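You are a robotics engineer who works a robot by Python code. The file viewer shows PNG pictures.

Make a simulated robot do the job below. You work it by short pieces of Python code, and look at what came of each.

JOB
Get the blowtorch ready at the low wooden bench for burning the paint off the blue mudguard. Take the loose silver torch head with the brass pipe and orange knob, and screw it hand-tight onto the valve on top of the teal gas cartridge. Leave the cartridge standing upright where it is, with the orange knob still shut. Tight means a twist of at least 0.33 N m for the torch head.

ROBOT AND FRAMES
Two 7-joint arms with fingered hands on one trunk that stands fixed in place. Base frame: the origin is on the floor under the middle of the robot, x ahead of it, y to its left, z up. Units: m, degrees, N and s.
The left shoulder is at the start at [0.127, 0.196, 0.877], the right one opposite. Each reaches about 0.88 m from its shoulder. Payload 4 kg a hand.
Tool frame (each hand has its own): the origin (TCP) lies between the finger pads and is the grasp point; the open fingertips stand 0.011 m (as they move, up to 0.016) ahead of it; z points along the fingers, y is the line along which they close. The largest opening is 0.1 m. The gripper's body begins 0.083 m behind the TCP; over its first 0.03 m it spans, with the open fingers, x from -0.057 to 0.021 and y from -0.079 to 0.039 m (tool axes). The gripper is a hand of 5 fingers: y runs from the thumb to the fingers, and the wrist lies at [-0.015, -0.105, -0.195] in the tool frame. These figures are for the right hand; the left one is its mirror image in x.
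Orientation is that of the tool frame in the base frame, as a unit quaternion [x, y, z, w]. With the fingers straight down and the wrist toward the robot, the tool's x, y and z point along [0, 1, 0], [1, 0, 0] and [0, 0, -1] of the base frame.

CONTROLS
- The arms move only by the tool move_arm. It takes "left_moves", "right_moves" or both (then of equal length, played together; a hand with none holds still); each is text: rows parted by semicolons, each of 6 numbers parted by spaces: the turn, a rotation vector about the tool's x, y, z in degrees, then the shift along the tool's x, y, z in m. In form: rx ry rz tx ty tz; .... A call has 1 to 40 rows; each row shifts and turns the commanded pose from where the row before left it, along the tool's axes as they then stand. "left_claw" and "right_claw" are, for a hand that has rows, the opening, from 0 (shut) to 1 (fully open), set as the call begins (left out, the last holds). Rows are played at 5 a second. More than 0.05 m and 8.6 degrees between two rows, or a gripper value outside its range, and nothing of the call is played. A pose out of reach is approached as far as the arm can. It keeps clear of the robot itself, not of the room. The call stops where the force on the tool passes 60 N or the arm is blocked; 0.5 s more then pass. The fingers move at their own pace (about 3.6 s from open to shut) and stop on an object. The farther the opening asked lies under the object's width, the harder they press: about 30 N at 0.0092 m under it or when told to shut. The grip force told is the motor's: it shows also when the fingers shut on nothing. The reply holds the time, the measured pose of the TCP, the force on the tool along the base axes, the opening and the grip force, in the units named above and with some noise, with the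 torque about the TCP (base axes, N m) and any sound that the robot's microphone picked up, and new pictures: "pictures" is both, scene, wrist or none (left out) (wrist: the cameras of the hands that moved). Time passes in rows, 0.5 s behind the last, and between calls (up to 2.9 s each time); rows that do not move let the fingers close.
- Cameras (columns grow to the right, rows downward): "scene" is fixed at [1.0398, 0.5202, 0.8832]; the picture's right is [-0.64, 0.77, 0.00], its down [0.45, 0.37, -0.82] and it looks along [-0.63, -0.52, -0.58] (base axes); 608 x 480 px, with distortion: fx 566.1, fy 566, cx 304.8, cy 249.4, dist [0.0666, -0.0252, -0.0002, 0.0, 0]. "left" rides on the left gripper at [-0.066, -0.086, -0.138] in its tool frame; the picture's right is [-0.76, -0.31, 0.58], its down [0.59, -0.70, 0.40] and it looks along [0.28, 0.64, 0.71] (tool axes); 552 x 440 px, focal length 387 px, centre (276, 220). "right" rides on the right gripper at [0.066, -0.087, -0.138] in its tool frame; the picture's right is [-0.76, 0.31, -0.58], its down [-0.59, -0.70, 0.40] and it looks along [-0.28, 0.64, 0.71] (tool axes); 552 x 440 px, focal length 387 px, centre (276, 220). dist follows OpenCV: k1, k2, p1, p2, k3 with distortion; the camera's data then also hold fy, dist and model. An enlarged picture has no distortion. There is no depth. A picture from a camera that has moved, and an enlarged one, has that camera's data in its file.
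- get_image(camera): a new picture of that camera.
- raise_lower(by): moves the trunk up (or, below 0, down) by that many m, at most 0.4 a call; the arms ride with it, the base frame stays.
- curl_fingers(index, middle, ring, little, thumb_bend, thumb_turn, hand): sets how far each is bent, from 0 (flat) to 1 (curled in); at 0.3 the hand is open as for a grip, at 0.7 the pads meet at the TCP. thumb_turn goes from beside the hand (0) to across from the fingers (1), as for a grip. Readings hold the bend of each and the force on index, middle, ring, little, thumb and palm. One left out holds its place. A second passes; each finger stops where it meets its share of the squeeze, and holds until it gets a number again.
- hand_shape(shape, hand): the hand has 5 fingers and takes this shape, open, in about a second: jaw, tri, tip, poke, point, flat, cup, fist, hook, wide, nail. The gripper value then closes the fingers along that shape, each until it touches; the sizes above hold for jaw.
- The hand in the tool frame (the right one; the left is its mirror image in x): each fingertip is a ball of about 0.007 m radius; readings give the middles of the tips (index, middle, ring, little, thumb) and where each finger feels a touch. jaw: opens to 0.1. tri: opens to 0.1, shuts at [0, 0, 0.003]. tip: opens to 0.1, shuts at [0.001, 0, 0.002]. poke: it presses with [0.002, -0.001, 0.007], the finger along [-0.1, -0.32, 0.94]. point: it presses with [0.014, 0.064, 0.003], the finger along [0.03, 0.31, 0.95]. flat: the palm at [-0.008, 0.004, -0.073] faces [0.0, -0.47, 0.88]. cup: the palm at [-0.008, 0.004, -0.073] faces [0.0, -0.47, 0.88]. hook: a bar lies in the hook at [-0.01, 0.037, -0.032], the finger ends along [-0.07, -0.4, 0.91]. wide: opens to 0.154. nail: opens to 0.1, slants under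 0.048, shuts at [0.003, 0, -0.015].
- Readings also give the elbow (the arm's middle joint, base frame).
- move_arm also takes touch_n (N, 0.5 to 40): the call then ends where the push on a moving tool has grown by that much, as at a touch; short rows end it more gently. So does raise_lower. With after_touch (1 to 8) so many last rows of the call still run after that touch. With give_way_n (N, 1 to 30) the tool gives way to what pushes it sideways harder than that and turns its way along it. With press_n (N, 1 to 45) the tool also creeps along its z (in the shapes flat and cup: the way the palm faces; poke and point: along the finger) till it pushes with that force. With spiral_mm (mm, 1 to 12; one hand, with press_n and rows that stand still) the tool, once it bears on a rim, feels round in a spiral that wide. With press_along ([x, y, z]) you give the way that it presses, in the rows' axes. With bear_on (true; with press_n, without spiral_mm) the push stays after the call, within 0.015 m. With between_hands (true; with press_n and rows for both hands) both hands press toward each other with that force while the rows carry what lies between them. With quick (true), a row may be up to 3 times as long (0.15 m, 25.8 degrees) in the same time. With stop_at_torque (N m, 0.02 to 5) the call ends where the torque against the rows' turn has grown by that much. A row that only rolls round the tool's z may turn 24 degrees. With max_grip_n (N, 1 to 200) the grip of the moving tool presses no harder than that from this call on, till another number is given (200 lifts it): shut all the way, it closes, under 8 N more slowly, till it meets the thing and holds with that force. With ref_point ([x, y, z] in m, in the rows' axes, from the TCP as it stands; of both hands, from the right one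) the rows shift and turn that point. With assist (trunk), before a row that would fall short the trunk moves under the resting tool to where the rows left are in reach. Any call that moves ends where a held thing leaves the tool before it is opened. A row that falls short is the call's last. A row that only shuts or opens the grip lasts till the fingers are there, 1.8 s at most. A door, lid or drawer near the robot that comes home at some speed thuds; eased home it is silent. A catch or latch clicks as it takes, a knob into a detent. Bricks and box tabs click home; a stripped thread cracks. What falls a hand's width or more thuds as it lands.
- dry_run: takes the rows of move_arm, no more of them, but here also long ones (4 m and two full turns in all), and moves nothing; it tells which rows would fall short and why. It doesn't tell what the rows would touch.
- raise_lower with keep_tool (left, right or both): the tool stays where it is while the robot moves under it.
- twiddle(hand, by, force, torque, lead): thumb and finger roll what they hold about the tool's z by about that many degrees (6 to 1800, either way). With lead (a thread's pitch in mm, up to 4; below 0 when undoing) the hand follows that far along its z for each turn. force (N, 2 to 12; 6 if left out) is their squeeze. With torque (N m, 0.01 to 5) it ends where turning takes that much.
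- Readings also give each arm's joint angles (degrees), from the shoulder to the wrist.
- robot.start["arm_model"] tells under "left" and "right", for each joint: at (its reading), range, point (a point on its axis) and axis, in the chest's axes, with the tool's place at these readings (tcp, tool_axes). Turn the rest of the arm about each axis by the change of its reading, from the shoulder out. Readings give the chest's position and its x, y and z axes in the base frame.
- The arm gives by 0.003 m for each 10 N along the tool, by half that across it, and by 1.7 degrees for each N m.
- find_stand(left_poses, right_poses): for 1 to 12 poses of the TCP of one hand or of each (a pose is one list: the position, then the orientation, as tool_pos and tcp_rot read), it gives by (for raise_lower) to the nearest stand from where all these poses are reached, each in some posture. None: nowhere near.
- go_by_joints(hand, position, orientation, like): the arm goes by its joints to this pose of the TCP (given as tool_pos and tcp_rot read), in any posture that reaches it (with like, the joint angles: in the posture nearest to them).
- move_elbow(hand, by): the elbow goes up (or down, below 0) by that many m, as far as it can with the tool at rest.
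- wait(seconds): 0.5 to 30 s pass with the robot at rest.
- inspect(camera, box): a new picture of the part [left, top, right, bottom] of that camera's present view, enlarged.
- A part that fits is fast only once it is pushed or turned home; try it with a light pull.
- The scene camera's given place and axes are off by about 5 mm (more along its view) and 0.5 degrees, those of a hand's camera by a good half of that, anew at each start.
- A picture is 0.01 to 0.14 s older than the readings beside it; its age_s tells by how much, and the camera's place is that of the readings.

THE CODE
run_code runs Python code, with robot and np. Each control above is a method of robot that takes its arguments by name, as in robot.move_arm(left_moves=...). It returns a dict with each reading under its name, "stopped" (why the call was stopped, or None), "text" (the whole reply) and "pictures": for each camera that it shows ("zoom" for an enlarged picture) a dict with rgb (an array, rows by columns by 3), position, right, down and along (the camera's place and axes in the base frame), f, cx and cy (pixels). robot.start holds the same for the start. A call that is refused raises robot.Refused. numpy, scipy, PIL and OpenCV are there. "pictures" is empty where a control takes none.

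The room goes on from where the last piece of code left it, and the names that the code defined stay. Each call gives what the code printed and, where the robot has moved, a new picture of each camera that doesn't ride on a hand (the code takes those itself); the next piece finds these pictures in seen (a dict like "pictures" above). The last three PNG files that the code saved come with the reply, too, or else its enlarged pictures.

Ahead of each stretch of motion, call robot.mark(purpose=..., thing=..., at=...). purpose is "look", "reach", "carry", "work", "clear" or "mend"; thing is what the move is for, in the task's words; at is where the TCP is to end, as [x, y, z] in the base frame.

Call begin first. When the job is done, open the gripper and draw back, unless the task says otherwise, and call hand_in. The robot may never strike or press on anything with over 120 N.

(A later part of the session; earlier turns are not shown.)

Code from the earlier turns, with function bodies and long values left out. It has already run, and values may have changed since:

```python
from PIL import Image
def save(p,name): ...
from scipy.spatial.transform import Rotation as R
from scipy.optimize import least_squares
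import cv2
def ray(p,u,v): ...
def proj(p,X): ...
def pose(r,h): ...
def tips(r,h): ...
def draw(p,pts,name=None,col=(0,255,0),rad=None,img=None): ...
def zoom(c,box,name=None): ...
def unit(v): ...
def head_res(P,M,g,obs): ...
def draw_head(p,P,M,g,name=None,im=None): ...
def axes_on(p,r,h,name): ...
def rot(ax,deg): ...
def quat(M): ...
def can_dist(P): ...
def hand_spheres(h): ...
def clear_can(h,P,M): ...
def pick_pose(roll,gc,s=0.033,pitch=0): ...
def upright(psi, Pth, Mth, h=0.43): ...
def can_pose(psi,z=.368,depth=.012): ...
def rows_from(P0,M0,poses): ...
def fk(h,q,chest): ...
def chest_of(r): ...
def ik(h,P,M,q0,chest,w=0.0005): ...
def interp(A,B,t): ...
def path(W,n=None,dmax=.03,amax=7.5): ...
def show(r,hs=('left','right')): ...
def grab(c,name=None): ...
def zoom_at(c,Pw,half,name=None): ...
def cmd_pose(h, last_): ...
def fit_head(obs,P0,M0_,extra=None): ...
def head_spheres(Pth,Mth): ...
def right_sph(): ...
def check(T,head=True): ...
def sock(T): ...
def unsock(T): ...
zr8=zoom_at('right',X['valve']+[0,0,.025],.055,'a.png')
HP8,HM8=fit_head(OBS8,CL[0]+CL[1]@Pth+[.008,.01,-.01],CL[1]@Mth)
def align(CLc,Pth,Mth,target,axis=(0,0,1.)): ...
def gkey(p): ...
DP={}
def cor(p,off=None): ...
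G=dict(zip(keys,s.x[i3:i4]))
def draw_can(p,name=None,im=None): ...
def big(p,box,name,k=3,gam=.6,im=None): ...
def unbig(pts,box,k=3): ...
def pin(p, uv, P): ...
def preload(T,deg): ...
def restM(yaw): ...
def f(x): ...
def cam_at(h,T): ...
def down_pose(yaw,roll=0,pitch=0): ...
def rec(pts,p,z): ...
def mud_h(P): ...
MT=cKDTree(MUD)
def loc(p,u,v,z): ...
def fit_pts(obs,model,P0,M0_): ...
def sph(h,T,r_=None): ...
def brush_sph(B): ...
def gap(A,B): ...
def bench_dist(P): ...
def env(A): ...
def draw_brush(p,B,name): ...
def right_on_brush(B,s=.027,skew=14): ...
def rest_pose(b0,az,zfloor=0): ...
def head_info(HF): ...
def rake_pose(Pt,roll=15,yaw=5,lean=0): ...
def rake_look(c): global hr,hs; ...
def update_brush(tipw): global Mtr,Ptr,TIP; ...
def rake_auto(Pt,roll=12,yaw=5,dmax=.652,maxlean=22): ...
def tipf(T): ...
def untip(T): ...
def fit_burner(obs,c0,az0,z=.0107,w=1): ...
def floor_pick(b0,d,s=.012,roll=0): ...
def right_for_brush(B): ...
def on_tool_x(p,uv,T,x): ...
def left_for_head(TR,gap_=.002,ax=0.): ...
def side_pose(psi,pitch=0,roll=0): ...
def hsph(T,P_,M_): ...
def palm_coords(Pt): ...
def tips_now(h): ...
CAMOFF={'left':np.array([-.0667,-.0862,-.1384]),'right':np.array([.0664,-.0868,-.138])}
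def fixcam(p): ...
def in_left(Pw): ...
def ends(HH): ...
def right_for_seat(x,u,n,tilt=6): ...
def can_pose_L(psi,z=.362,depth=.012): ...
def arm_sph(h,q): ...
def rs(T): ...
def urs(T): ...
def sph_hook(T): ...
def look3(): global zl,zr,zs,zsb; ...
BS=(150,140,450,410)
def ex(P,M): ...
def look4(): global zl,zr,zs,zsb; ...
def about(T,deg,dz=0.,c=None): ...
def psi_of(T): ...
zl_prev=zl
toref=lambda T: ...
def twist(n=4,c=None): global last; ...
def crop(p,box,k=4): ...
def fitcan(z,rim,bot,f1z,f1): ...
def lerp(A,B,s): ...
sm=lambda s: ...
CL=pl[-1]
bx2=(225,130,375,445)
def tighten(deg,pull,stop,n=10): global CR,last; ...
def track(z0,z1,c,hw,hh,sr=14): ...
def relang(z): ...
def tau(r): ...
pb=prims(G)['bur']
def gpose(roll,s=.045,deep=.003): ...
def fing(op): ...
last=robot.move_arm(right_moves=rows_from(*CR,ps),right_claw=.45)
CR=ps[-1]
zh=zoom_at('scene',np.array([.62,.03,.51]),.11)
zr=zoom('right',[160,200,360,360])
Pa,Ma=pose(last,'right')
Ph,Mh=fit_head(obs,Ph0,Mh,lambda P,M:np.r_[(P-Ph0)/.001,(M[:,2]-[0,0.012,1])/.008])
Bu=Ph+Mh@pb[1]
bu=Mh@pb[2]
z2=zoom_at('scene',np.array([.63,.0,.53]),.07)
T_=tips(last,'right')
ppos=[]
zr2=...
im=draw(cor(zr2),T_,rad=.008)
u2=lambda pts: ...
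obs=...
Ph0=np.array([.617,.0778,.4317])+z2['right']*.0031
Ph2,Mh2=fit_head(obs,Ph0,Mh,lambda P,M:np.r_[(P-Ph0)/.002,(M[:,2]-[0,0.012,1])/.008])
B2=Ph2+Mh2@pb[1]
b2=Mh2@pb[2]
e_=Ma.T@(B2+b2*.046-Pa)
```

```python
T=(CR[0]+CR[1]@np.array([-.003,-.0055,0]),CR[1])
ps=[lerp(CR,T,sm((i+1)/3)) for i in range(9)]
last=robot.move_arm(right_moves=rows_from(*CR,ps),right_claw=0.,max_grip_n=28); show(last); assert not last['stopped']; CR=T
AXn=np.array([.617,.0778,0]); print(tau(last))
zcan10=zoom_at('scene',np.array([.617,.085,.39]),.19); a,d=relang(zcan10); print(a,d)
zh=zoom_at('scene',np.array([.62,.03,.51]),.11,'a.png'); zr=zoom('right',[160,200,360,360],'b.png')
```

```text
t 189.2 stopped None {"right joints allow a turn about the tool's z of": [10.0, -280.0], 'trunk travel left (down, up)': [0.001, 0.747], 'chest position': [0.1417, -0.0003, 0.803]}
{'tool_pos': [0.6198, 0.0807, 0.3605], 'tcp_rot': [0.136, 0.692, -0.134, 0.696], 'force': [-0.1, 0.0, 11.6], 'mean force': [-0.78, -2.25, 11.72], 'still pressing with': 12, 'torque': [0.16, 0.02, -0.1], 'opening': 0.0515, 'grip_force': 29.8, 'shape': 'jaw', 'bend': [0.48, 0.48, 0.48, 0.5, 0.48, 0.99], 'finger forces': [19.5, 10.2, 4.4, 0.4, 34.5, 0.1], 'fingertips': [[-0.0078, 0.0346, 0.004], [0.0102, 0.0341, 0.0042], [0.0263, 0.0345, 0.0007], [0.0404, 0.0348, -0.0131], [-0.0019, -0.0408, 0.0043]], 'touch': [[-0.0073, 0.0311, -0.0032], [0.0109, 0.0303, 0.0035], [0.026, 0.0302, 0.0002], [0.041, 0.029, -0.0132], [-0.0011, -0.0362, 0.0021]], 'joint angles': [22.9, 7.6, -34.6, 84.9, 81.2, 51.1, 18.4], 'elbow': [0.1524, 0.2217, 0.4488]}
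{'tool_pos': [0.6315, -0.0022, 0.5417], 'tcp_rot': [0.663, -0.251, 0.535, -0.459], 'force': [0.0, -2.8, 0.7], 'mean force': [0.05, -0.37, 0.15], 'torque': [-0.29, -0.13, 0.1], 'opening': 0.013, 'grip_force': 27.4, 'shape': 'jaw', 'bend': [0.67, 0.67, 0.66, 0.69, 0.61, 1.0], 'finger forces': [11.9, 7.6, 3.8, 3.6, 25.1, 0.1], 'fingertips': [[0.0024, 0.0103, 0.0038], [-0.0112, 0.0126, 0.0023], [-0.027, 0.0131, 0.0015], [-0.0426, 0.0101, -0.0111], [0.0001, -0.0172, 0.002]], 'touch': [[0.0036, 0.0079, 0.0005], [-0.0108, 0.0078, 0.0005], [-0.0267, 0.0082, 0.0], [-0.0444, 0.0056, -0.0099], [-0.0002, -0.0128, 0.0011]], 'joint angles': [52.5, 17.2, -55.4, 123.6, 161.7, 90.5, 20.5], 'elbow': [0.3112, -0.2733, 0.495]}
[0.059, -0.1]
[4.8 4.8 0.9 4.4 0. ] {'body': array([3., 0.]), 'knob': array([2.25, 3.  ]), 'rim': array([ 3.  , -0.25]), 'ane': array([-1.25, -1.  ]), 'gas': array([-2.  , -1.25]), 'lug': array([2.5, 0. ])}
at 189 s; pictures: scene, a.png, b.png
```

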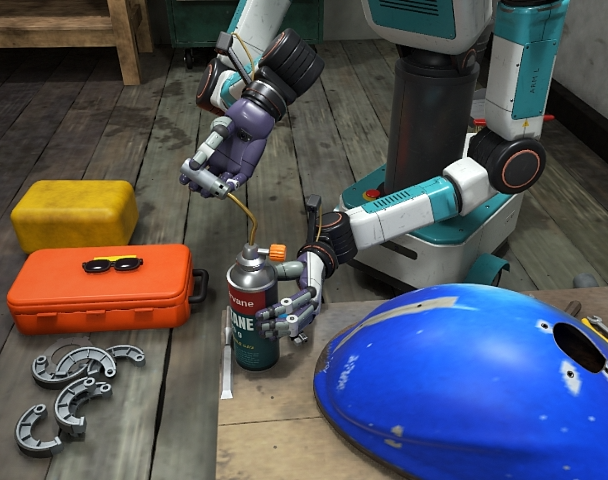

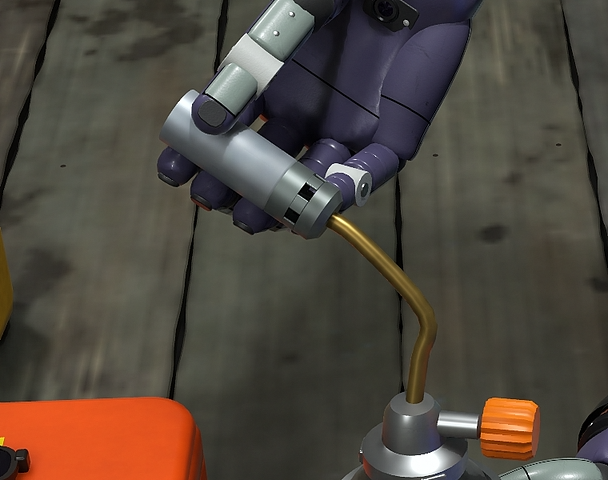

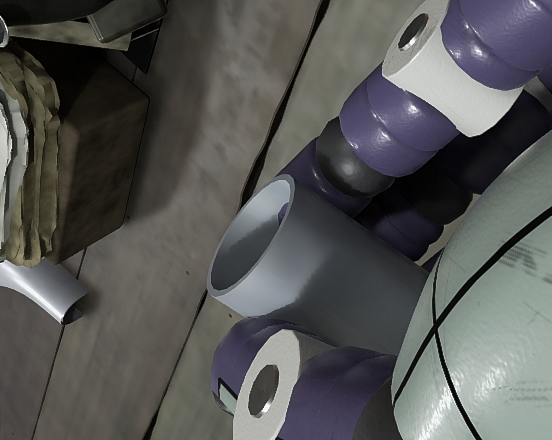

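```python
AX=np.array([.617,.0785,0.]); AXn=AX.copy()
tighten(9,-.001,.40,13); print(tau(last)); tw=twist(1)
zcan11=zoom_at('scene',np.array([.617,.085,.39]),.19); a,d=relang(zcan11); print(a,'rel',a[0]-a[3],d)
Image.fromarray(np.hstack([crop(z,bx2,3) for z in (zcan10,zcan11)])).save('b.png'); zl8=fixcam(zoom('left',[230,110,530,350],'c.png')); zs=zoom_at('scene',np.array([.615,.078,.45]),.05); big(zs,BS,'a.png')
```

```text
t 193.1 stopped None {"right joints allow a turn about the tool's z of": [30.0, -90.0], 'trunk travel left (down, up)': [0.001, 0.747], 'chest position': [0.1421, 0.0001, 0.8031]}
{'tool_pos': [0.6187, 0.0802, 0.3601], 'tcp_rot': [0.141, 0.691, -0.136, 0.696], 'force': [-3.4, 0.5, 13.6], 'still pressing with': 12, 'torque': [0.19, -0.11, -0.38], 'opening': 0.0514, 'grip_force': 29.9, 'shape': 'jaw', 'bend': [0.48, 0.48, 0.48, 0.49, 0.48, 0.99], 'finger forces': [20.2, 8.6, 4.5, 0.0, 33.1, 0.0], 'fingertips': [[-0.0078, 0.0346, 0.004], [0.0102, 0.0341, 0.0042], [0.0271, 0.0341, 0.0002], [0.0424, 0.0363, -0.0138], [-0.0012, -0.0395, 0.0038]], 'touch': [[-0.0078, 0.0308, -0.0037], [0.0099, 0.0295, 0.0041], [0.0275, 0.0299, 0.0003], None, [-0.0013, -0.0346, 0.0033]], 'joint angles': [22.7, 8.1, -34.9, 85.1, 80.8, 50.7, 18.7], 'elbow': [0.1506, 0.2255, 0.4474]}
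{'tool_pos': [0.6208, -0.0043, 0.5426], 'tcp_rot': [0.64, -0.299, 0.571, -0.418], 'force': [4.5, -2.5, 2.6], 'torque': [-0.15, -0.07, 0.13], 'opening': 0.0083, 'grip_force': 28.1, 'shape': 'jaw', 'bend': [0.67, 0.66, 0.66, 0.68, 0.65, 1.0], 'finger forces': [10.7, 8.5, 4.2, 1.7, 24.8, 0.0], 'fingertips': [[0.0085, 0.0107, 0.0032], [-0.013, 0.0116, 0.0037], [-0.0279, 0.0122, -0.0004], [-0.0431, 0.0136, -0.0117], [-0.0022, -0.018, 0.0026]], 'touch': [[0.0074, 0.0073, 0.0006], [-0.0121, 0.0074, 0.001], [-0.0282, 0.0082, -0.0009], [-0.0445, 0.0085, -0.0103], [-0.0017, -0.0135, 0.0018]], 'joint angles': [46.2, 8.2, -51.9, 121.7, 148.9, 94.8, 17.6], 'elbow': [0.2838, -0.22, 0.4718]}
10.864880381725694
[0.493, -0.373]
[[ 0.45  4.31 -1.68  1.94 -0.19 -0.04  0.1  -0.41 -4.36  0.22 13.65  0.17 -0.09 -0.42]]
mean [ 0.451  4.31  -1.68   1.94  -0.19  -0.04   0.1   -0.411 -4.36   0.22  13.65   0.17  -0.09  -0.42 ]
[6.9 8.  0.5 7.3 0.8] rel -0.39999999999999947 {'body': array([ 9.5 , -2.75]), 'knob': array([8.  , 2.25]), 'rim': array([ 8.5, -3.5]), 'ane': array([ 1.  , -3.25]), 'gas': array([-1.75, -3.5 ]), 'lug': array([ 9.25, -3.  ])}
at 194 s; pictures: scene, b.png, c.png, a.png
```

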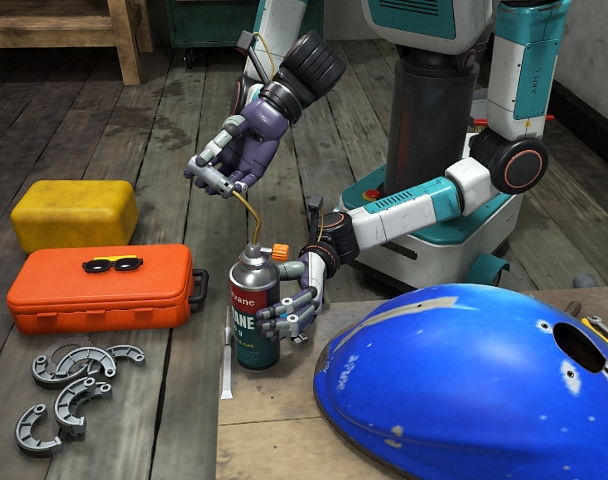

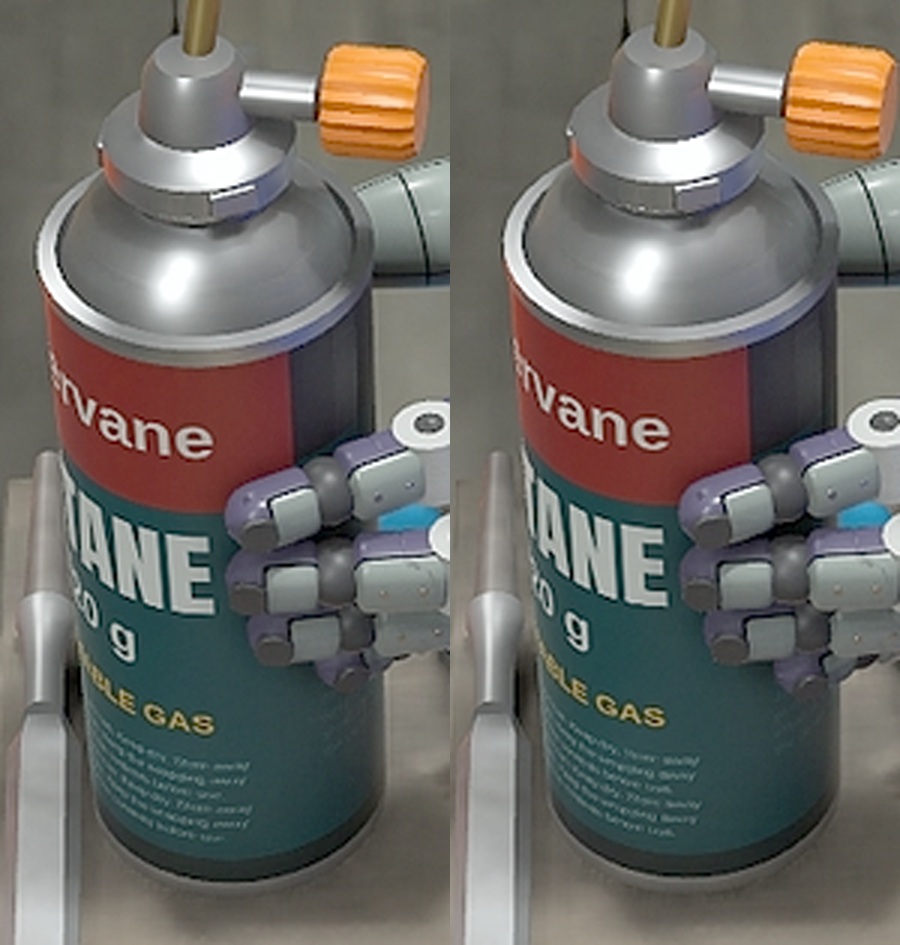

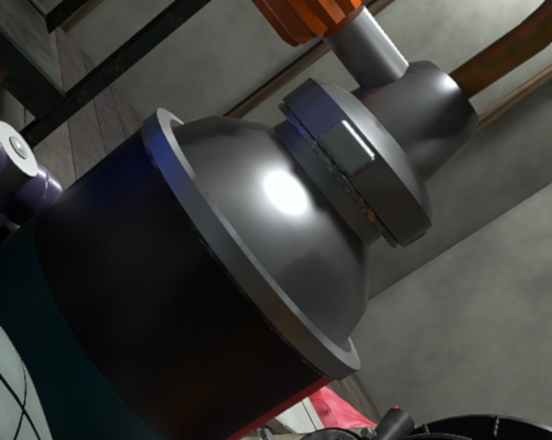

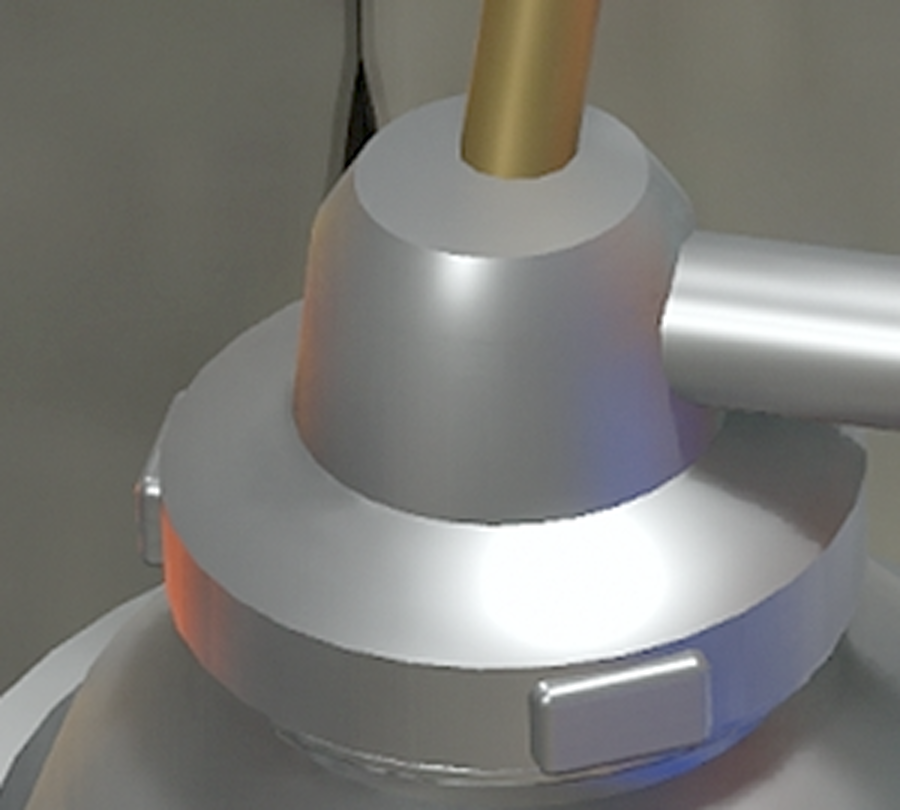

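```python
CLn=cmd_pose('left',last); print(CLn[0],CL[0])
R1=(CR[0]+CR[1]@np.array([.004,0,-.035]),CR[1])
R2=(R1[0]+np.array([-.03,-.12,.05]),rot([0,0,1],12)@CR[1])
pr_all=path([CR,R1,R2],n=12)
print(robot.dry_run(right_moves=rows_from(*CR,pr_all))['text'][:300])
L1=(CLn[0]+CLn[1]@np.array([-.008,0,-.06]),CLn[1]); L2=(CLn[0]+CLn[1]@np.array([-.07,0,-.125]),CLn[1])
pl_all=path([CLn,L1,L2],n=9)
print(robot.dry_run(left_moves=rows_from(*CLn,pl_all))['text'][:300])
for T in [CLn]+pl_all: print(T[0],env(sph('left',T)),round(gap(sph('left',T),sph('right',R2)),3))
print(R2[0])
```

```text
left rms 0.00026 dP [ 0.001   0.0008 -0.004 ] dR [-0.1762  0.4273  0.736 ]
[0.6196 0.0812 0.3562] [0.6202 0.0819 0.364 ]
right hand would fall short: row 9, 10, 11, 12 (row 9: joint 4 at its end (1 is at the shoulder); short by 0.019 m and 2.0 degrees; the last pose is in reach with the trunk moved by 0.05 m; with assist the robot looks for a place from which the rows are in reach)
right fingertips at the last pose, a
every row is in reach
left fingertips at the last pose, as now bent (base frame): [[0.52, 0.158, 0.433], [0.52, 0.158, 0.416], [0.517, 0.16, 0.399], [0.505, 0.168, 0.384], [0.492, 0.089, 0.427]]
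[0.6196 0.0812 0.3562] [-0.012 -0.005  0.049] 0.186
[0.6128 0.0839 0.3563] [-0.012 -0.008  0.049] 0.19
[0.5994 0.0894 0.3573] [-0.012 -0.012  0.05 ] 0.199
[0.5794 0.0975 0.3605] [ 0.002 -0.013  0.053] 0.21
[0.5597 0.1054 0.3655] [ 0.021 -0.01   0.058] 0.22
[0.5419 0.1126 0.3758] [ 0.039 -0.007  0.069] 0.227
[0.5269 0.1187 0.3905] [ 0.054 -0.01   0.083] 0.23
[0.5143 0.1238 0.4076] [0.067 0.001 0.101] 0.23
[0.507  0.1267 0.4198] [0.075 0.009 0.113] 0.228
[0.5037 0.1281 0.4261] [0.078 0.013 0.119] 0.226
[ 0.5557 -0.1315  0.595 ]
at 194 s; pictures: scene
```

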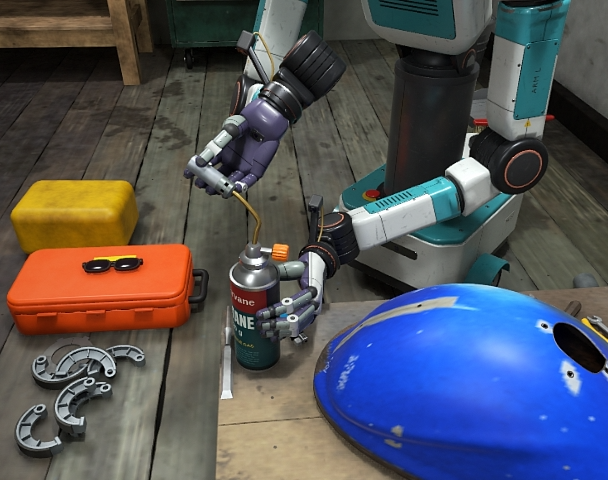

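```python
CAN=np.array([.617,.0785,0.])
Lr=(CLn[0]+[0,0,.004],CLn[1])
L1=(Lr[0]+np.array([-.045,.009,.016]),CLn[1]); L2=(Lr[0]+np.array([-.115,.005,.075]),CLn[1])
pl_all=path([Lr,L1,L2],n=9)
print(robot.dry_run(left_moves=rows_from(*CLn,pl_all))['text'][:200])
for T in [Lr]+pl_all:
    A=sph('left',T); dd=MT.query(A[0])[0]-A[1]; i=dd.argmin(); F=fing(.09)*[-1,1,1]@T[1].T+T[0]
    print(T[0],env(A),(T[1].T@(A[0][i]-T[0])).round(3),A[1][i],'fingers-can',(np.linalg.norm((F-CAN)[:,:2],axis=1)-.0335-.007).min().round(4),'head',round(gap(A,head_spheres(Ph,Mh)),3))
for d_,yaw in [([0,-.13,.02],15),([.01,-.14,.02],20),([.0,-.12,0],10)]:
    R2=(R1[0]+np.array(d_),rot([0,0,1],yaw)@CR[1]); pr_all=path([CR,R1,R2],n=12)
    print(d_,robot.dry_run(right_moves=rows_from(*CR,pr_all))['text'][:200])
p=grab('scene'); im=draw(cor(p),MT.data[::max(1,len(MT.data)//600)],col=(255,255,0)); Image.fromarray(im).save('a.png')
```

```text
every row is in reach
left fingertips at the last pose, as now bent (base frame): [[0.521, 0.116, 0.442], [0.521, 0.116, 0.425], [0.518, 0.118, 0.408], [0.505, 0.126, 0.393], [0.493, 0.047, 0.436]]
[0.6196 0.0812 0.3602] [-0.012 -0.003  0.053] [ 0.035  0.02  -0.085] 0.022 fingers-can 0.0092 head 0.049
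[0.6133 0.0829 0.3617] [-0.012 -0.005  0.055] [ 0.035  0.02  -0.085] 0.022 fingers-can 0.0098 head 0.048
[0.6008 0.0862 0.3654] [-0.012 -0.007  0.058] [ 0.044  0.035 -0.07 ] 0.012 fingers-can 0.0135 head 0.046
[0.5822 0.0898 0.3726] [-0.001 -0.005  0.066] [ 0.044  0.035 -0.07 ] 0.012 fingers-can 0.0181 head 0.043
[0.5643 0.0902 0.3818] [0.011 0.    0.075] [ 0.044  0.035 -0.07 ] 0.012 fingers-can 0.0242 head 0.038
[0.5475 0.09   0.3929] [0.024 0.01  0.086] [ 0.044  0.04  -0.035] 0.012 fingers-can 0.033 head 0.038
[0.5319 0.0894 0.4057] [0.037 0.02  0.099] [ 0.044  0.04  -0.035] 0.012 fingers-can 0.0432 head 0.041
[0.5176 0.0882 0.4198] [0.049 0.033 0.113] [ 0.044  0.04  -0.035] 0.012 fingers-can 0.0534 head 0.048
[0.5088 0.087  0.43  ] [0.057 0.042 0.123] [ 0.044  0.04  -0.035] 0.012 fingers-can 0.0599 head 0.055
[0.5046 0.0862 0.4352] [0.061 0.047 0.128] [ 0.044  0.04  -0.035] 0.012 fingers-can 0.063 head 0.058
[0, -0.13, 0.02] right hand would fall short: row 9, 10, 11, 12 (row 9: joint 5 at its end (1 is at the shoulder); short by 0.005 m and 1.0 degrees; another posture of the arm reaches the last pose; with assist the ro
[0.01, -0.14, 0.02] right hand would fall short: row 8, 9, 10, 11, 12 (row 8: joint 5 at its end (1 is at the shoulder); short by 0.005 m and 1.0 degrees; another posture of the arm reaches the last pose; with assist the
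[0.0, -0.12, 0] right hand would fall short: row 11, 12 (row 11: joint 5 at its end (1 is at the shoulder); short by 0.009 m and 1.0 degrees; another posture of the arm reaches the last pose; with assist the robot lo
at 194 s; pictures: scene, a.png
```

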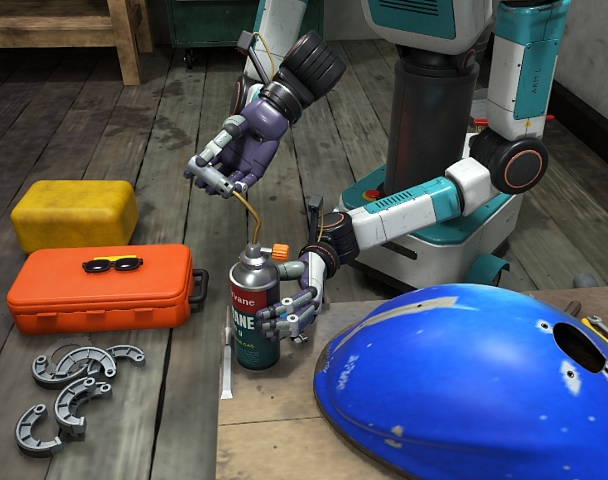

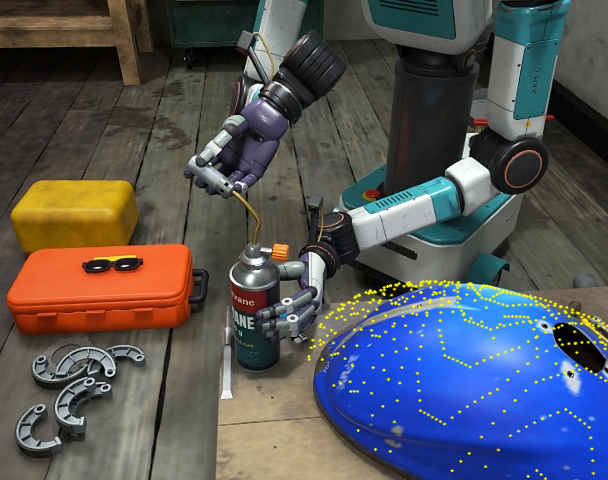

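```python
HS=head_spheres(Ph,rot([0,0,1],-3)@Mh)
for d_,yaw,roll in [([-.02,-.11,.0],-10,0),([-.01,-.12,.01],-15,0),([-.02,-.11,0],0,-15),([-.02,-.11,0],0,15),([-.02,-.12,.0],-8,-15),([-.02,-.12,.0],-8,15)]:
    R2=(R1[0]+np.array(d_),rot([0,0,1],yaw)@CR[1]@rot([0,0,1],roll)); pr_all=path([CR,R1,R2],n=10)
    g_=[gap((fing(.055)@T[1].T+T[0],np.full(20,.008)),HS) for T in pr_all]
    print(d_,yaw,roll,round(min(g_),3),round(g_[-1],3),round(gap(sph('right',R2),sph('left',L2)),3),robot.dry_run(right_moves=rows_from(*CR,pr_all))['text'][:120])
```

```text
[-0.02, -0.11, 0.0] -10 0 0.011 0.096 0.101 every row is in reach
right fingertips at the last pose, as now bent (base frame): [[0.569, -0.133, 0.538], [0.57, -0.11
[-0.01, -0.12, 0.01] -15 0 0.012 0.103 0.109 every row is in reach
right fingertips at the last pose, as now bent (base frame): [[0.579, -0.143, 0.548], [0.581, -0.1
[-0.02, -0.11, 0] 0 -15 0.011 0.091 0.097 every row is in reach
right fingertips at the last pose, as now bent (base frame): [[0.571, -0.133, 0.541], [0.57, -0.11
[-0.02, -0.11, 0] 0 15 0.011 0.099 0.144 every row is in reach
right fingertips at the last pose, as now bent (base frame): [[0.571, -0.13, 0.535], [0.568, -0.11
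[-0.02, -0.12, 0.0] -8 -15 0.011 0.097 0.085 every row is in reach
right fingertips at the last pose, as now bent (base frame): [[0.57, -0.144, 0.541], [0.57, -0.13,
[-0.02, -0.12, 0.0] -8 15 0.011 0.105 0.139 every row is in reach
right fingertips at the last pose, as now bent (base frame): [[0.57, -0.14, 0.535], [0.57, -0.122,
at 194 s; pictures: scene
```

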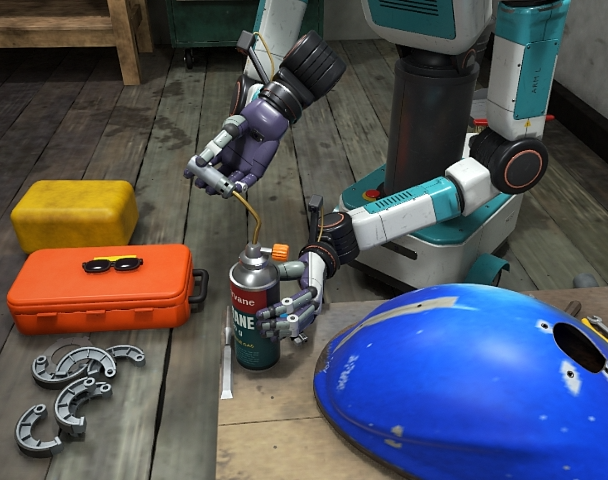

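```python
R2=(R1[0]+np.array([-.02,-.125,0]),rot([0,0,1],-8)@CR[1]@rot([0,0,1],15)); pr_all=[CR]*3+path([CR,R1,R2],n=10)
print(robot.dry_run(right_moves=rows_from(*CR,pr_all))['text'][:100])
robot.mark(purpose='clear',thing='torch head',at=R2[0].tolist())
last=robot.move_arm(right_moves=rows_from(*CR,pr_all),right_claw=.75); show(last); CR=pr_all[-1]
zcan12=zoom_at('scene',np.array([.617,.085,.39]),.19); a,d=relang(zcan12); print(a,'rel',a[0]-a[3],d)
Image.fromarray(np.hstack([crop(z,bx2,3) for z in (zcan10,zcan12)])).save('b.png'); zl9=fixcam(zoom('left',[230,60,530,300],'c.png'))
```

```text
every row is in reach
right fingertips at the last pose, as now bent (base frame): [[0.57, -0.146, 0
t 199.2 stopped None {"right joints allow a turn about the tool's z of": [0.0, -270.0], 'trunk travel left (down, up)': [0.001, 0.748], 'chest position': [0.1421, 0.0006, 0.8019]}
{'tool_pos': [0.6212, 0.0803, 0.3607], 'tcp_rot': [0.138, 0.692, -0.131, 0.696], 'force': [0.4, -1.1, 11.6], 'still pressing with': 12, 'torque': [0.22, -0.04, -0.02], 'opening': 0.0516, 'grip_force': 30.0, 'shape': 'jaw', 'bend': [0.48, 0.48, 0.48, 0.4, 0.48, 0.99], 'finger forces': [19.1, 9.1, 3.9, 0.0, 32.7, 0.0], 'fingertips': [[-0.007, 0.0347, 0.0033], [0.0102, 0.0341, 0.0042], [0.0268, 0.0344, 0.0008], [0.0427, 0.0451, -0.0158], [-0.0012, -0.0395, 0.0038]], 'touch': [[-0.0066, 0.0311, -0.0036], [0.0102, 0.0298, 0.0042], [0.0266, 0.0299, 0.0001], None, [-0.001, -0.0344, 0.0034]], 'joint angles': [22.8, 7.5, -34.5, 84.9, 80.9, 51.1, 18.1], 'elbow': [0.1508, 0.2222, 0.4495]}
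{'tool_pos': [0.5659, -0.1376, 0.5449], 'tcp_rot': [0.567, -0.425, 0.542, -0.453], 'force': [0.4, -0.2, 0.3], 'torque': [0.01, 0.02, 0.01], 'opening': 0.0751, 'grip_force': 0.1, 'shape': 'jaw', 'bend': [0.4, 0.4, 0.4, 0.4, 0.4, 0.99], 'finger forces': [0.0, 0.0, 0.1, 0.0, 0.0, 0.0], 'fingertips': [[0.0057, 0.0438, 0.0032], [-0.0109, 0.0449, 0.0038], [-0.0266, 0.0447, 0.0003], [-0.0426, 0.0442, -0.0157], [-0.0002, -0.0458, 0.0031]], 'joint angles': [28.8, 20.4, -32.7, 142.5, 160.5, 91.2, 23.4], 'elbow': [0.1887, -0.3001, 0.4638]}
[6.  6.  5.6 5.8 0. ] rel 0.20000000000000018 {'body': array([4.75, 0.  ]), 'knob': array([3.25, 3.75]), 'rim': array([4.75, 0.  ]), 'ane': array([-0.75, -0.5 ]), 'gas': array([-1., -1.]), 'lug': array([1.75, 0.75])}
at 199 s; pictures: scene, b.png, c.png
```

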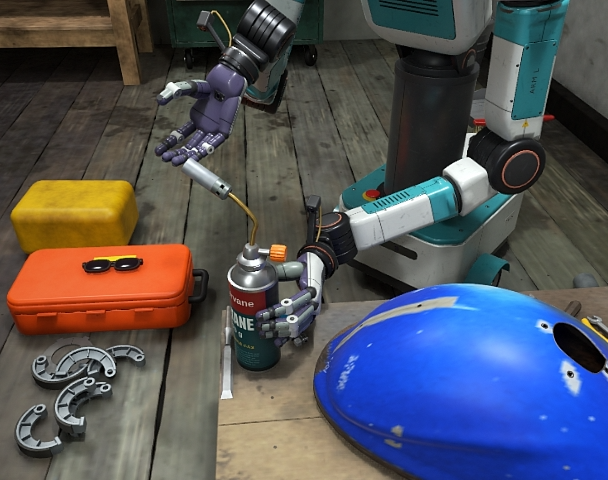

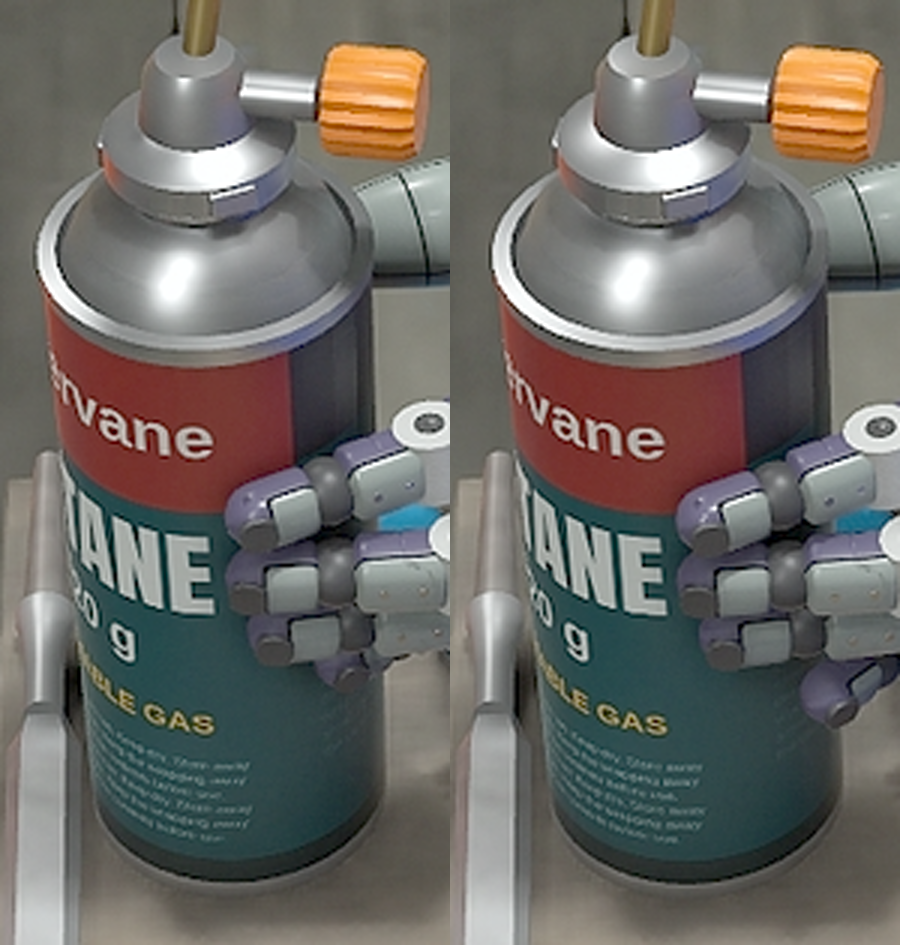

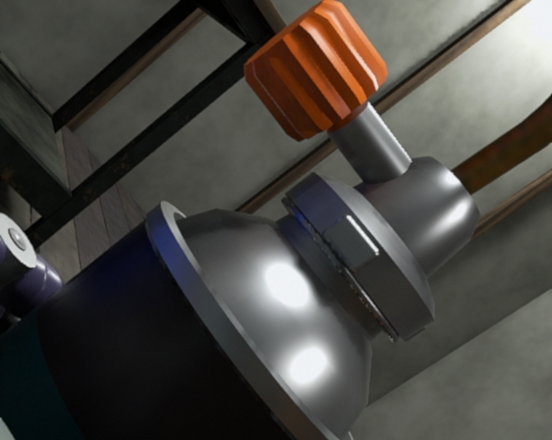

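```python
pics={k:v for k,v in globals().items() if isinstance(v,dict) and 'rgb' in v}
print([(k,v.get('cam'),int(v['f'])) for k,v in pics.items()])
def orange(im):
    im=im.astype(int); return ((im[...,0]>110)&(im[...,0]>im[...,1]*1.6)&(im[...,1]>im[...,2]*1.8)).sum()
th=[]
for k,v in list(pics.items())[:48]:
    t=cv2.resize(v['rgb'].astype(np.uint8),(200,160)); cv2.putText(t,k,(3,15),cv2.FONT_HERSHEY_SIMPLEX,.55,(0,255,0),2); th.append(t)
while len(th)%8: th.append(np.zeros_like(th[0]))
Image.fromarray(np.vstack([np.hstack(th[i:i+8]) for i in range(0,len(th),8)])).save('a.png')
save(zl_prev,'b.png')
```

```text
[('z', 'scene', 1245), ('p', 'scene', 566), ('zs_head', 'scene', 2468), ('zl_head', 'left', 1577), ('zs_can', 'scene', 3400), ('zl_can', 'left', 1892), ('zl_all', 'left', 811), ('zs_base', 'scene', 3846), ('zs_full', 'scene', 572), ('zs_rh', 'scene', 2734), ('zs_lh', 'scene', 3025), ('zl_f', 'left', 1637), ('zr_f', 'right', 1637), ('zr_e', 'right', 1064), ('z1', 'scene', 7664), ('z2', 'scene', 3178), ('z3', 'scene', 3153), ('zs_m', 'scene', 1174), ('zl_m', 'left', 663), ('pl_', 'left', 387), ('l1', 'left', 387), ('zl1_head', 'left', 1327), ('zl1_can', 'left', 1851), ('l2', 'left', 387), ('r2', 'right', 387), ('zl2_b', 'left', 1199), ('zr2_can', 'right', 1351), ('l3', 'left', 387), ('l4', 'left', 387), ('r4', 'right', 387), ('zl4', 'left', 1026), ('zr4_can', 'right', 826), ('zs4', 'scene', 5160), ('zl5', 'left', 709), ('zl6', 'left', 709), ('zs6', 'scene', 3603), ('zl7', 'left', 709), ('zs7', 'scene', 3454), ('zr7', 'right', 822), ('zl8', 'left', 709), ('zs8', 'scene', 3414), ('zr8', 'right', 670), ('r8', 'right', 425), ('zl', 'left', 709), ('zs', 'scene', 4537), ('zr', 'right', 1064), ('zl9', 'left', 709), ('zs9', 'scene', 4534), ('zr9', 'right', 906), ('zr9b',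 'right', 851), ('zs9b', 'scene', 2923), ('zl10', 'left', 971), ('zs10', 'scene', 4534), ('zr10', 'right', 910), ('zs10b', 'scene', 2892), ('zl11', 'left', 973), ('zs11', 'scene', 4534), ('zr11', 'right', 910), ('zf', 'scene', 2890), ('lf', 'left', 387), ('zch', 'scene', 2484), ('zt', 'scene', 2497), ('lt', 'left', 387), ('zlt', 'left', 448), ('zb', 'scene', 2899), ('zb2', 'left', 1703), ('zb3', 'left', 1703), ('lt2', 'left', 387), ('zb4', 'left', 910), ('zb5', 'left', 774), ('lt3', 'left', 387), ('zb6', 'left', 781), ('zsb', 'scene', 2171), ('hl', 'left', 387), ('hr', 'right', 1182), ('hs', 'scene', 2747), ('lf2', 'left', 387), ('zlf', 'left', 1811), ('zlf2', 'left', 1463), ('lf3', 'left', 387), ('hr2', 'right', 864), ('hs2', 'scene', 5920), ('lf4', 'left', 387), ('zleg', 'left', 1703), ('rf', 'right', 387), ('lf5', 'left', 387), ('hr3', 'right', 954), ('hr4', 'right', 920), ('hr5', 'right', 920), ('hl5', 'left', 1148), ('hs5', 'scene', 5695), ('hr5b', 'right', 2365), ('hs6', 'scene', 2739), ('hl7', 'left', 387), ('hr7', 'right', 630), ('hr7z', 'right', 774), ('hs7', 'scene', 2618), ('hr8', 'right', 540), ('hs8', 'scene', 5127), ('hl8', 'left', 1216), ('hr8z', 'right', 1182), ('hr9', 'right', 1182), ('hs9', 'scene', 4855), ('zc', 'scene', 2633), ('zs0', 'scene', 4454), ('zlc', 'left', 781), ('zc2', 'scene', 2484), ('qs', 'scene', 4454), ('zl_prev', 'left', 777), ('zcan0', 'scene', 1245), ('zl0', 'left', 777), ('zcan1', 'scene', 1245), ('zcan2', 'scene', 1245), ('zh', 'scene', 2033), ('zcan3', 'scene', 1245), ('zcan4', 'scene', 1245), ('zcan5', 'scene', 1245), ('zcan6', 'scene', 1245), ('zcan7', 'scene', 1245), ('zcan8', 'scene', 1245), ('zcan9', 'scene', 1245), ('zr2', 'right', 1064), ('zcan10', 'scene', 1245), ('zcan11', 'scene', 1245), ('zcan12', 'scene', 1245)]
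at 199 s; pictures: a.png, b.png
```

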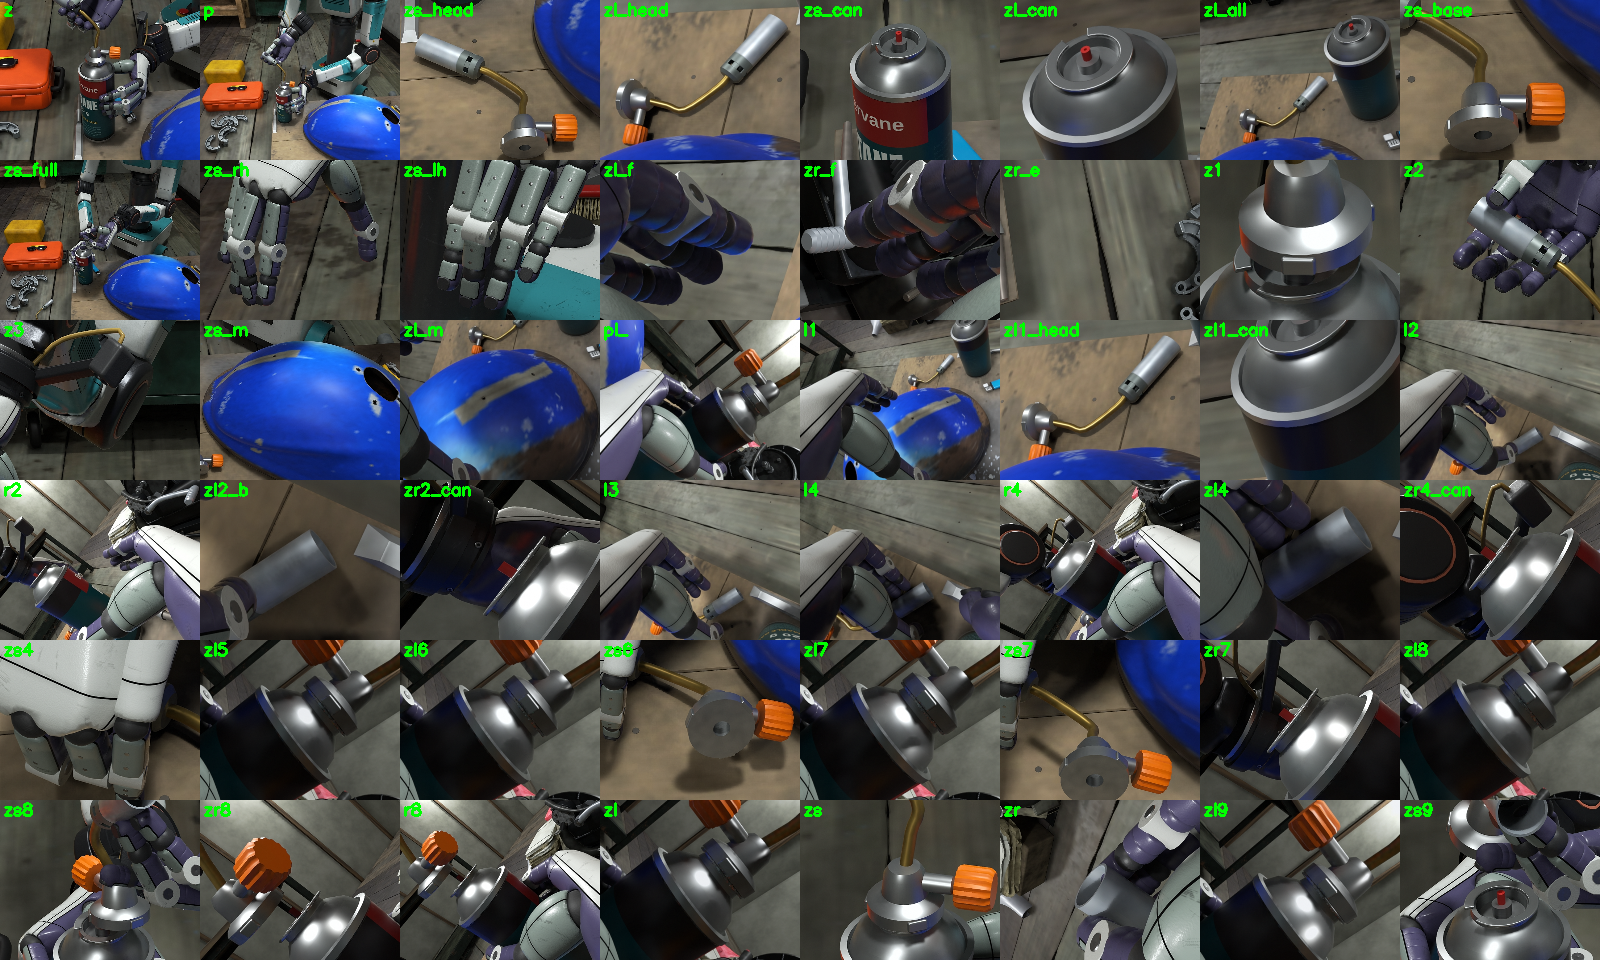

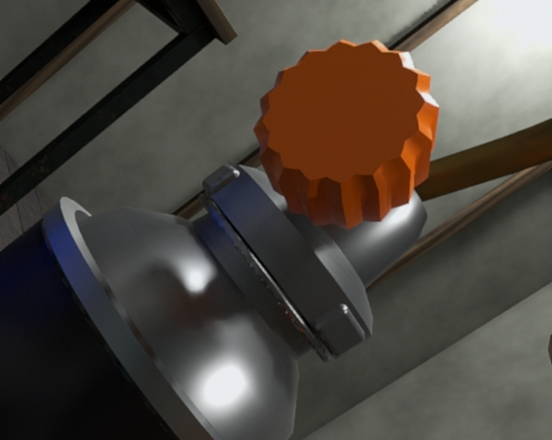

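```python
K1=(10,30,330,350); K2=(190,30,450,370)
big(zr8,K1,'a.png'); big(zl_prev,K2,'b.png')
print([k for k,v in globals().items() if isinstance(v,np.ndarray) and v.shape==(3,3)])
```

```text
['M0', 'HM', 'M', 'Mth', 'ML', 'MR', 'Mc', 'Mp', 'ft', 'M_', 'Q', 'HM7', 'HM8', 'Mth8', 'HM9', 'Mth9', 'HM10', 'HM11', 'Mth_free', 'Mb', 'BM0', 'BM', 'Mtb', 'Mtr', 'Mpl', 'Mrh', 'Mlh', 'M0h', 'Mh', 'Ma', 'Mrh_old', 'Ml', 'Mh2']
at 199 s; pictures: a.png, b.png
```

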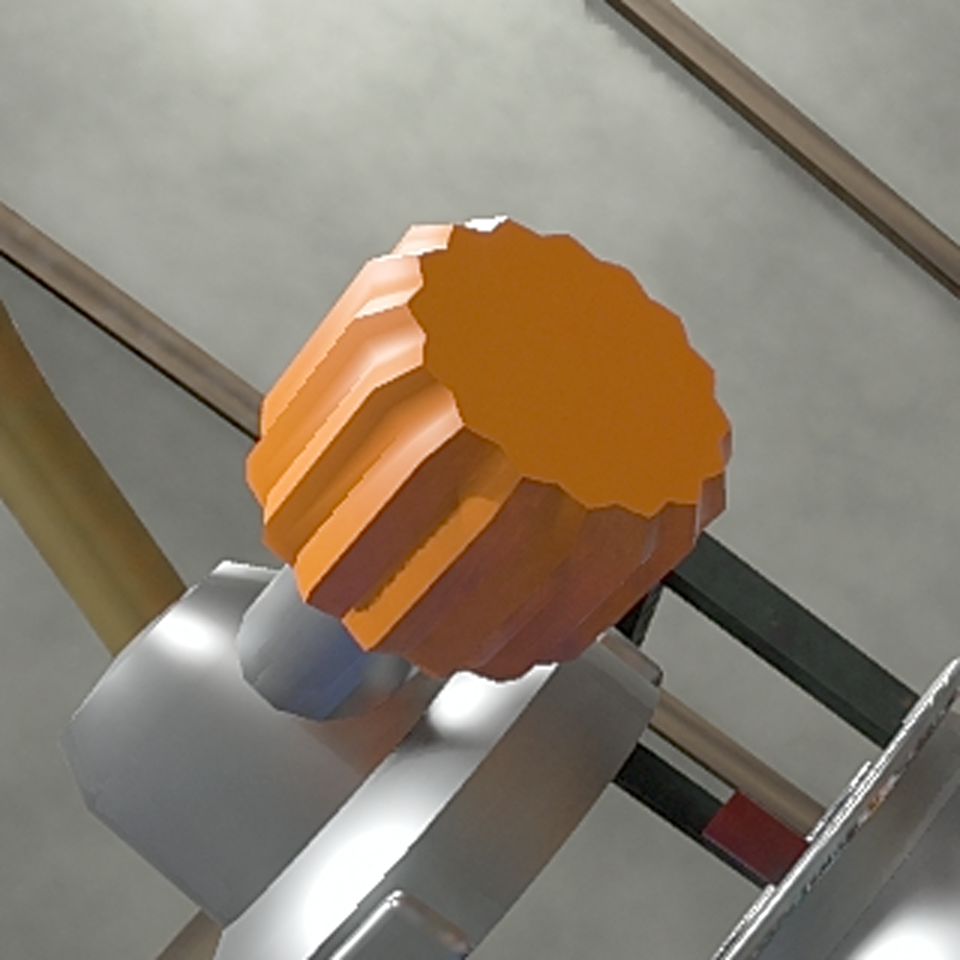

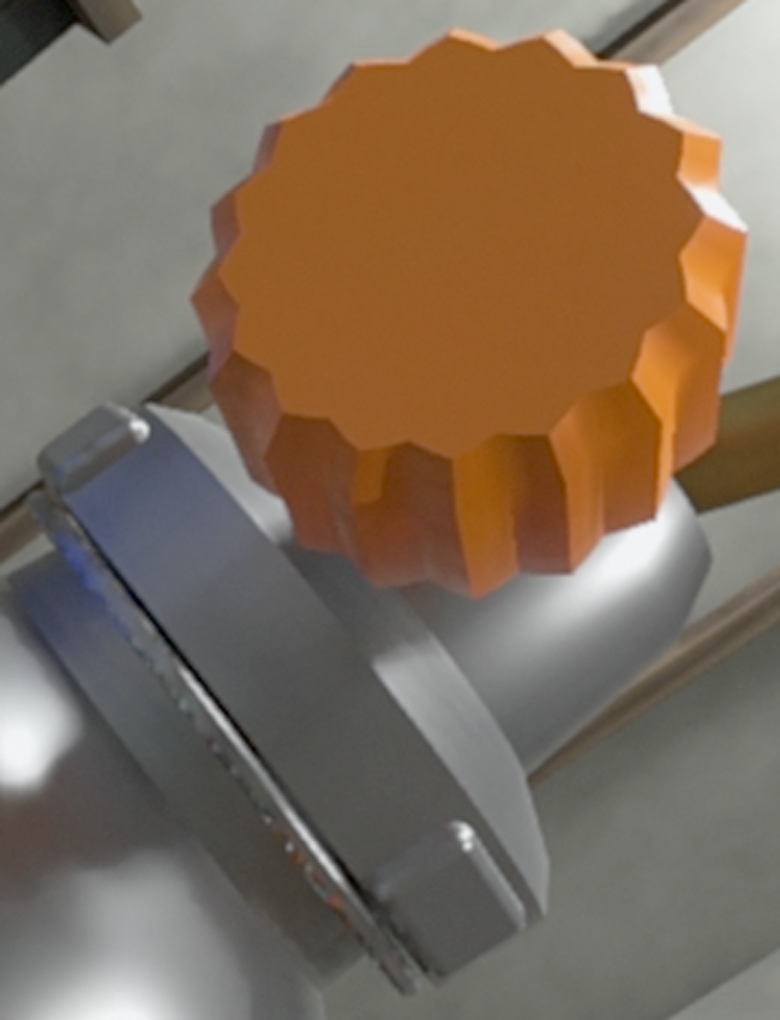

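```python
def phase(p,pts,up):
    q=cor(p); pts=np.array(pts); o,d=ray(q,*pts.mean(0)); best=None
    e1=unit(np.cross(up,d)); e2=np.cross(e1,up)
    for ph0 in range(0,360,45):
        def f(x):
            k=np.cos(x[3])*e2+np.sin(x[3])*e1; s=np.cross(k,up); an=x[4]+np.arange(16)*np.pi/8
            return (proj(q,x[:3]+.009*(np.cos(an)[:,None]*up+np.sin(an)[:,None]*s))-pts).ravel()
        for az in (-.6,.6):
            s_=least_squares(f,np.r_[o+d*.1,az,np.radians(ph0)])
            if best is None or s_.cost<best.cost: best=s_
    return (np.degrees(best.x[4])+11.25)%22.5-11.25,np.sqrt(np.mean(best.fun**2))
print(phase(zr8,unbig([(452,224),(510,217),(570,234),(630,269),(682,317),(716,372),(731,429),(725,474),(697,504),(650,517),(590,509),(524,477),(464,426),(423,364),(407,304),(419,255)],K1),HM8[:,2]),HM8[:,2])
print(phase(zl_prev,unbig([(450,35),(545,38),(625,70),(683,132),(705,213),(687,302),(631,379),(549,435),(452,458),(357,450),(282,412),(234,350),(219,273),(237,193),(283,122),(360,66)],K2),np.array([0,0,1.])))
```

```text
(np.float64(-9.374586726628735), np.float64(0.420211621974471)) [-0.1331 -0.1446  0.9805]
(np.float64(-9.109181273288641), np.float64(0.2998360229544676))
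at 199 s; pictures: none, as the robot has not moved
```

```python
CLn=cmd_pose('left',last); Pl,Ml=pose(last,'left')
Lr=(np.r_[CLn[0][:2],Pl[2]+.0005],CLn[1])
L1=(Lr[0]+np.array([-.045,.009,.016]),CLn[1]); L2=(Lr[0]+np.array([-.155,.012,.09]),CLn[1])
pl_all=[lerp(CLn,Lr,sm((i+1)/2)) for i in range(5)]+path([Lr,L1,L2],n=10)
print(robot.dry_run(left_moves=rows_from(*CLn,pl_all))['text'][:100],[env(sph('left',T)).tolist() for T in pl_all[4:]],gap(sph('left',L2),sph('right',CR)))
```

```text
left rms 0.00023 dP [-0.0016  0.0008 -0.0045] dR [-0.5072  0.4131 -0.0516]
every row is in reach
left fingertips at the last pose, as now bent (base frame): [[0.481, 0.124, 0. [[-0.012, -0.003, 0.054], [-0.012, -0.004, 0.056], [-0.011, -0.006, 0.061], [0.002, -0.005, 0.069], [0.017, 0.005, 0.079], [0.034, 0.012, 0.09], [0.051, 0.023, 0.102], [0.068, 0.037, 0.115], [0.085, 0.052, 0.129], [0.096, 0.064, 0.139], [0.102, 0.069, 0.144]] 0.14928558649732787
at 199 s; pictures: scene
```

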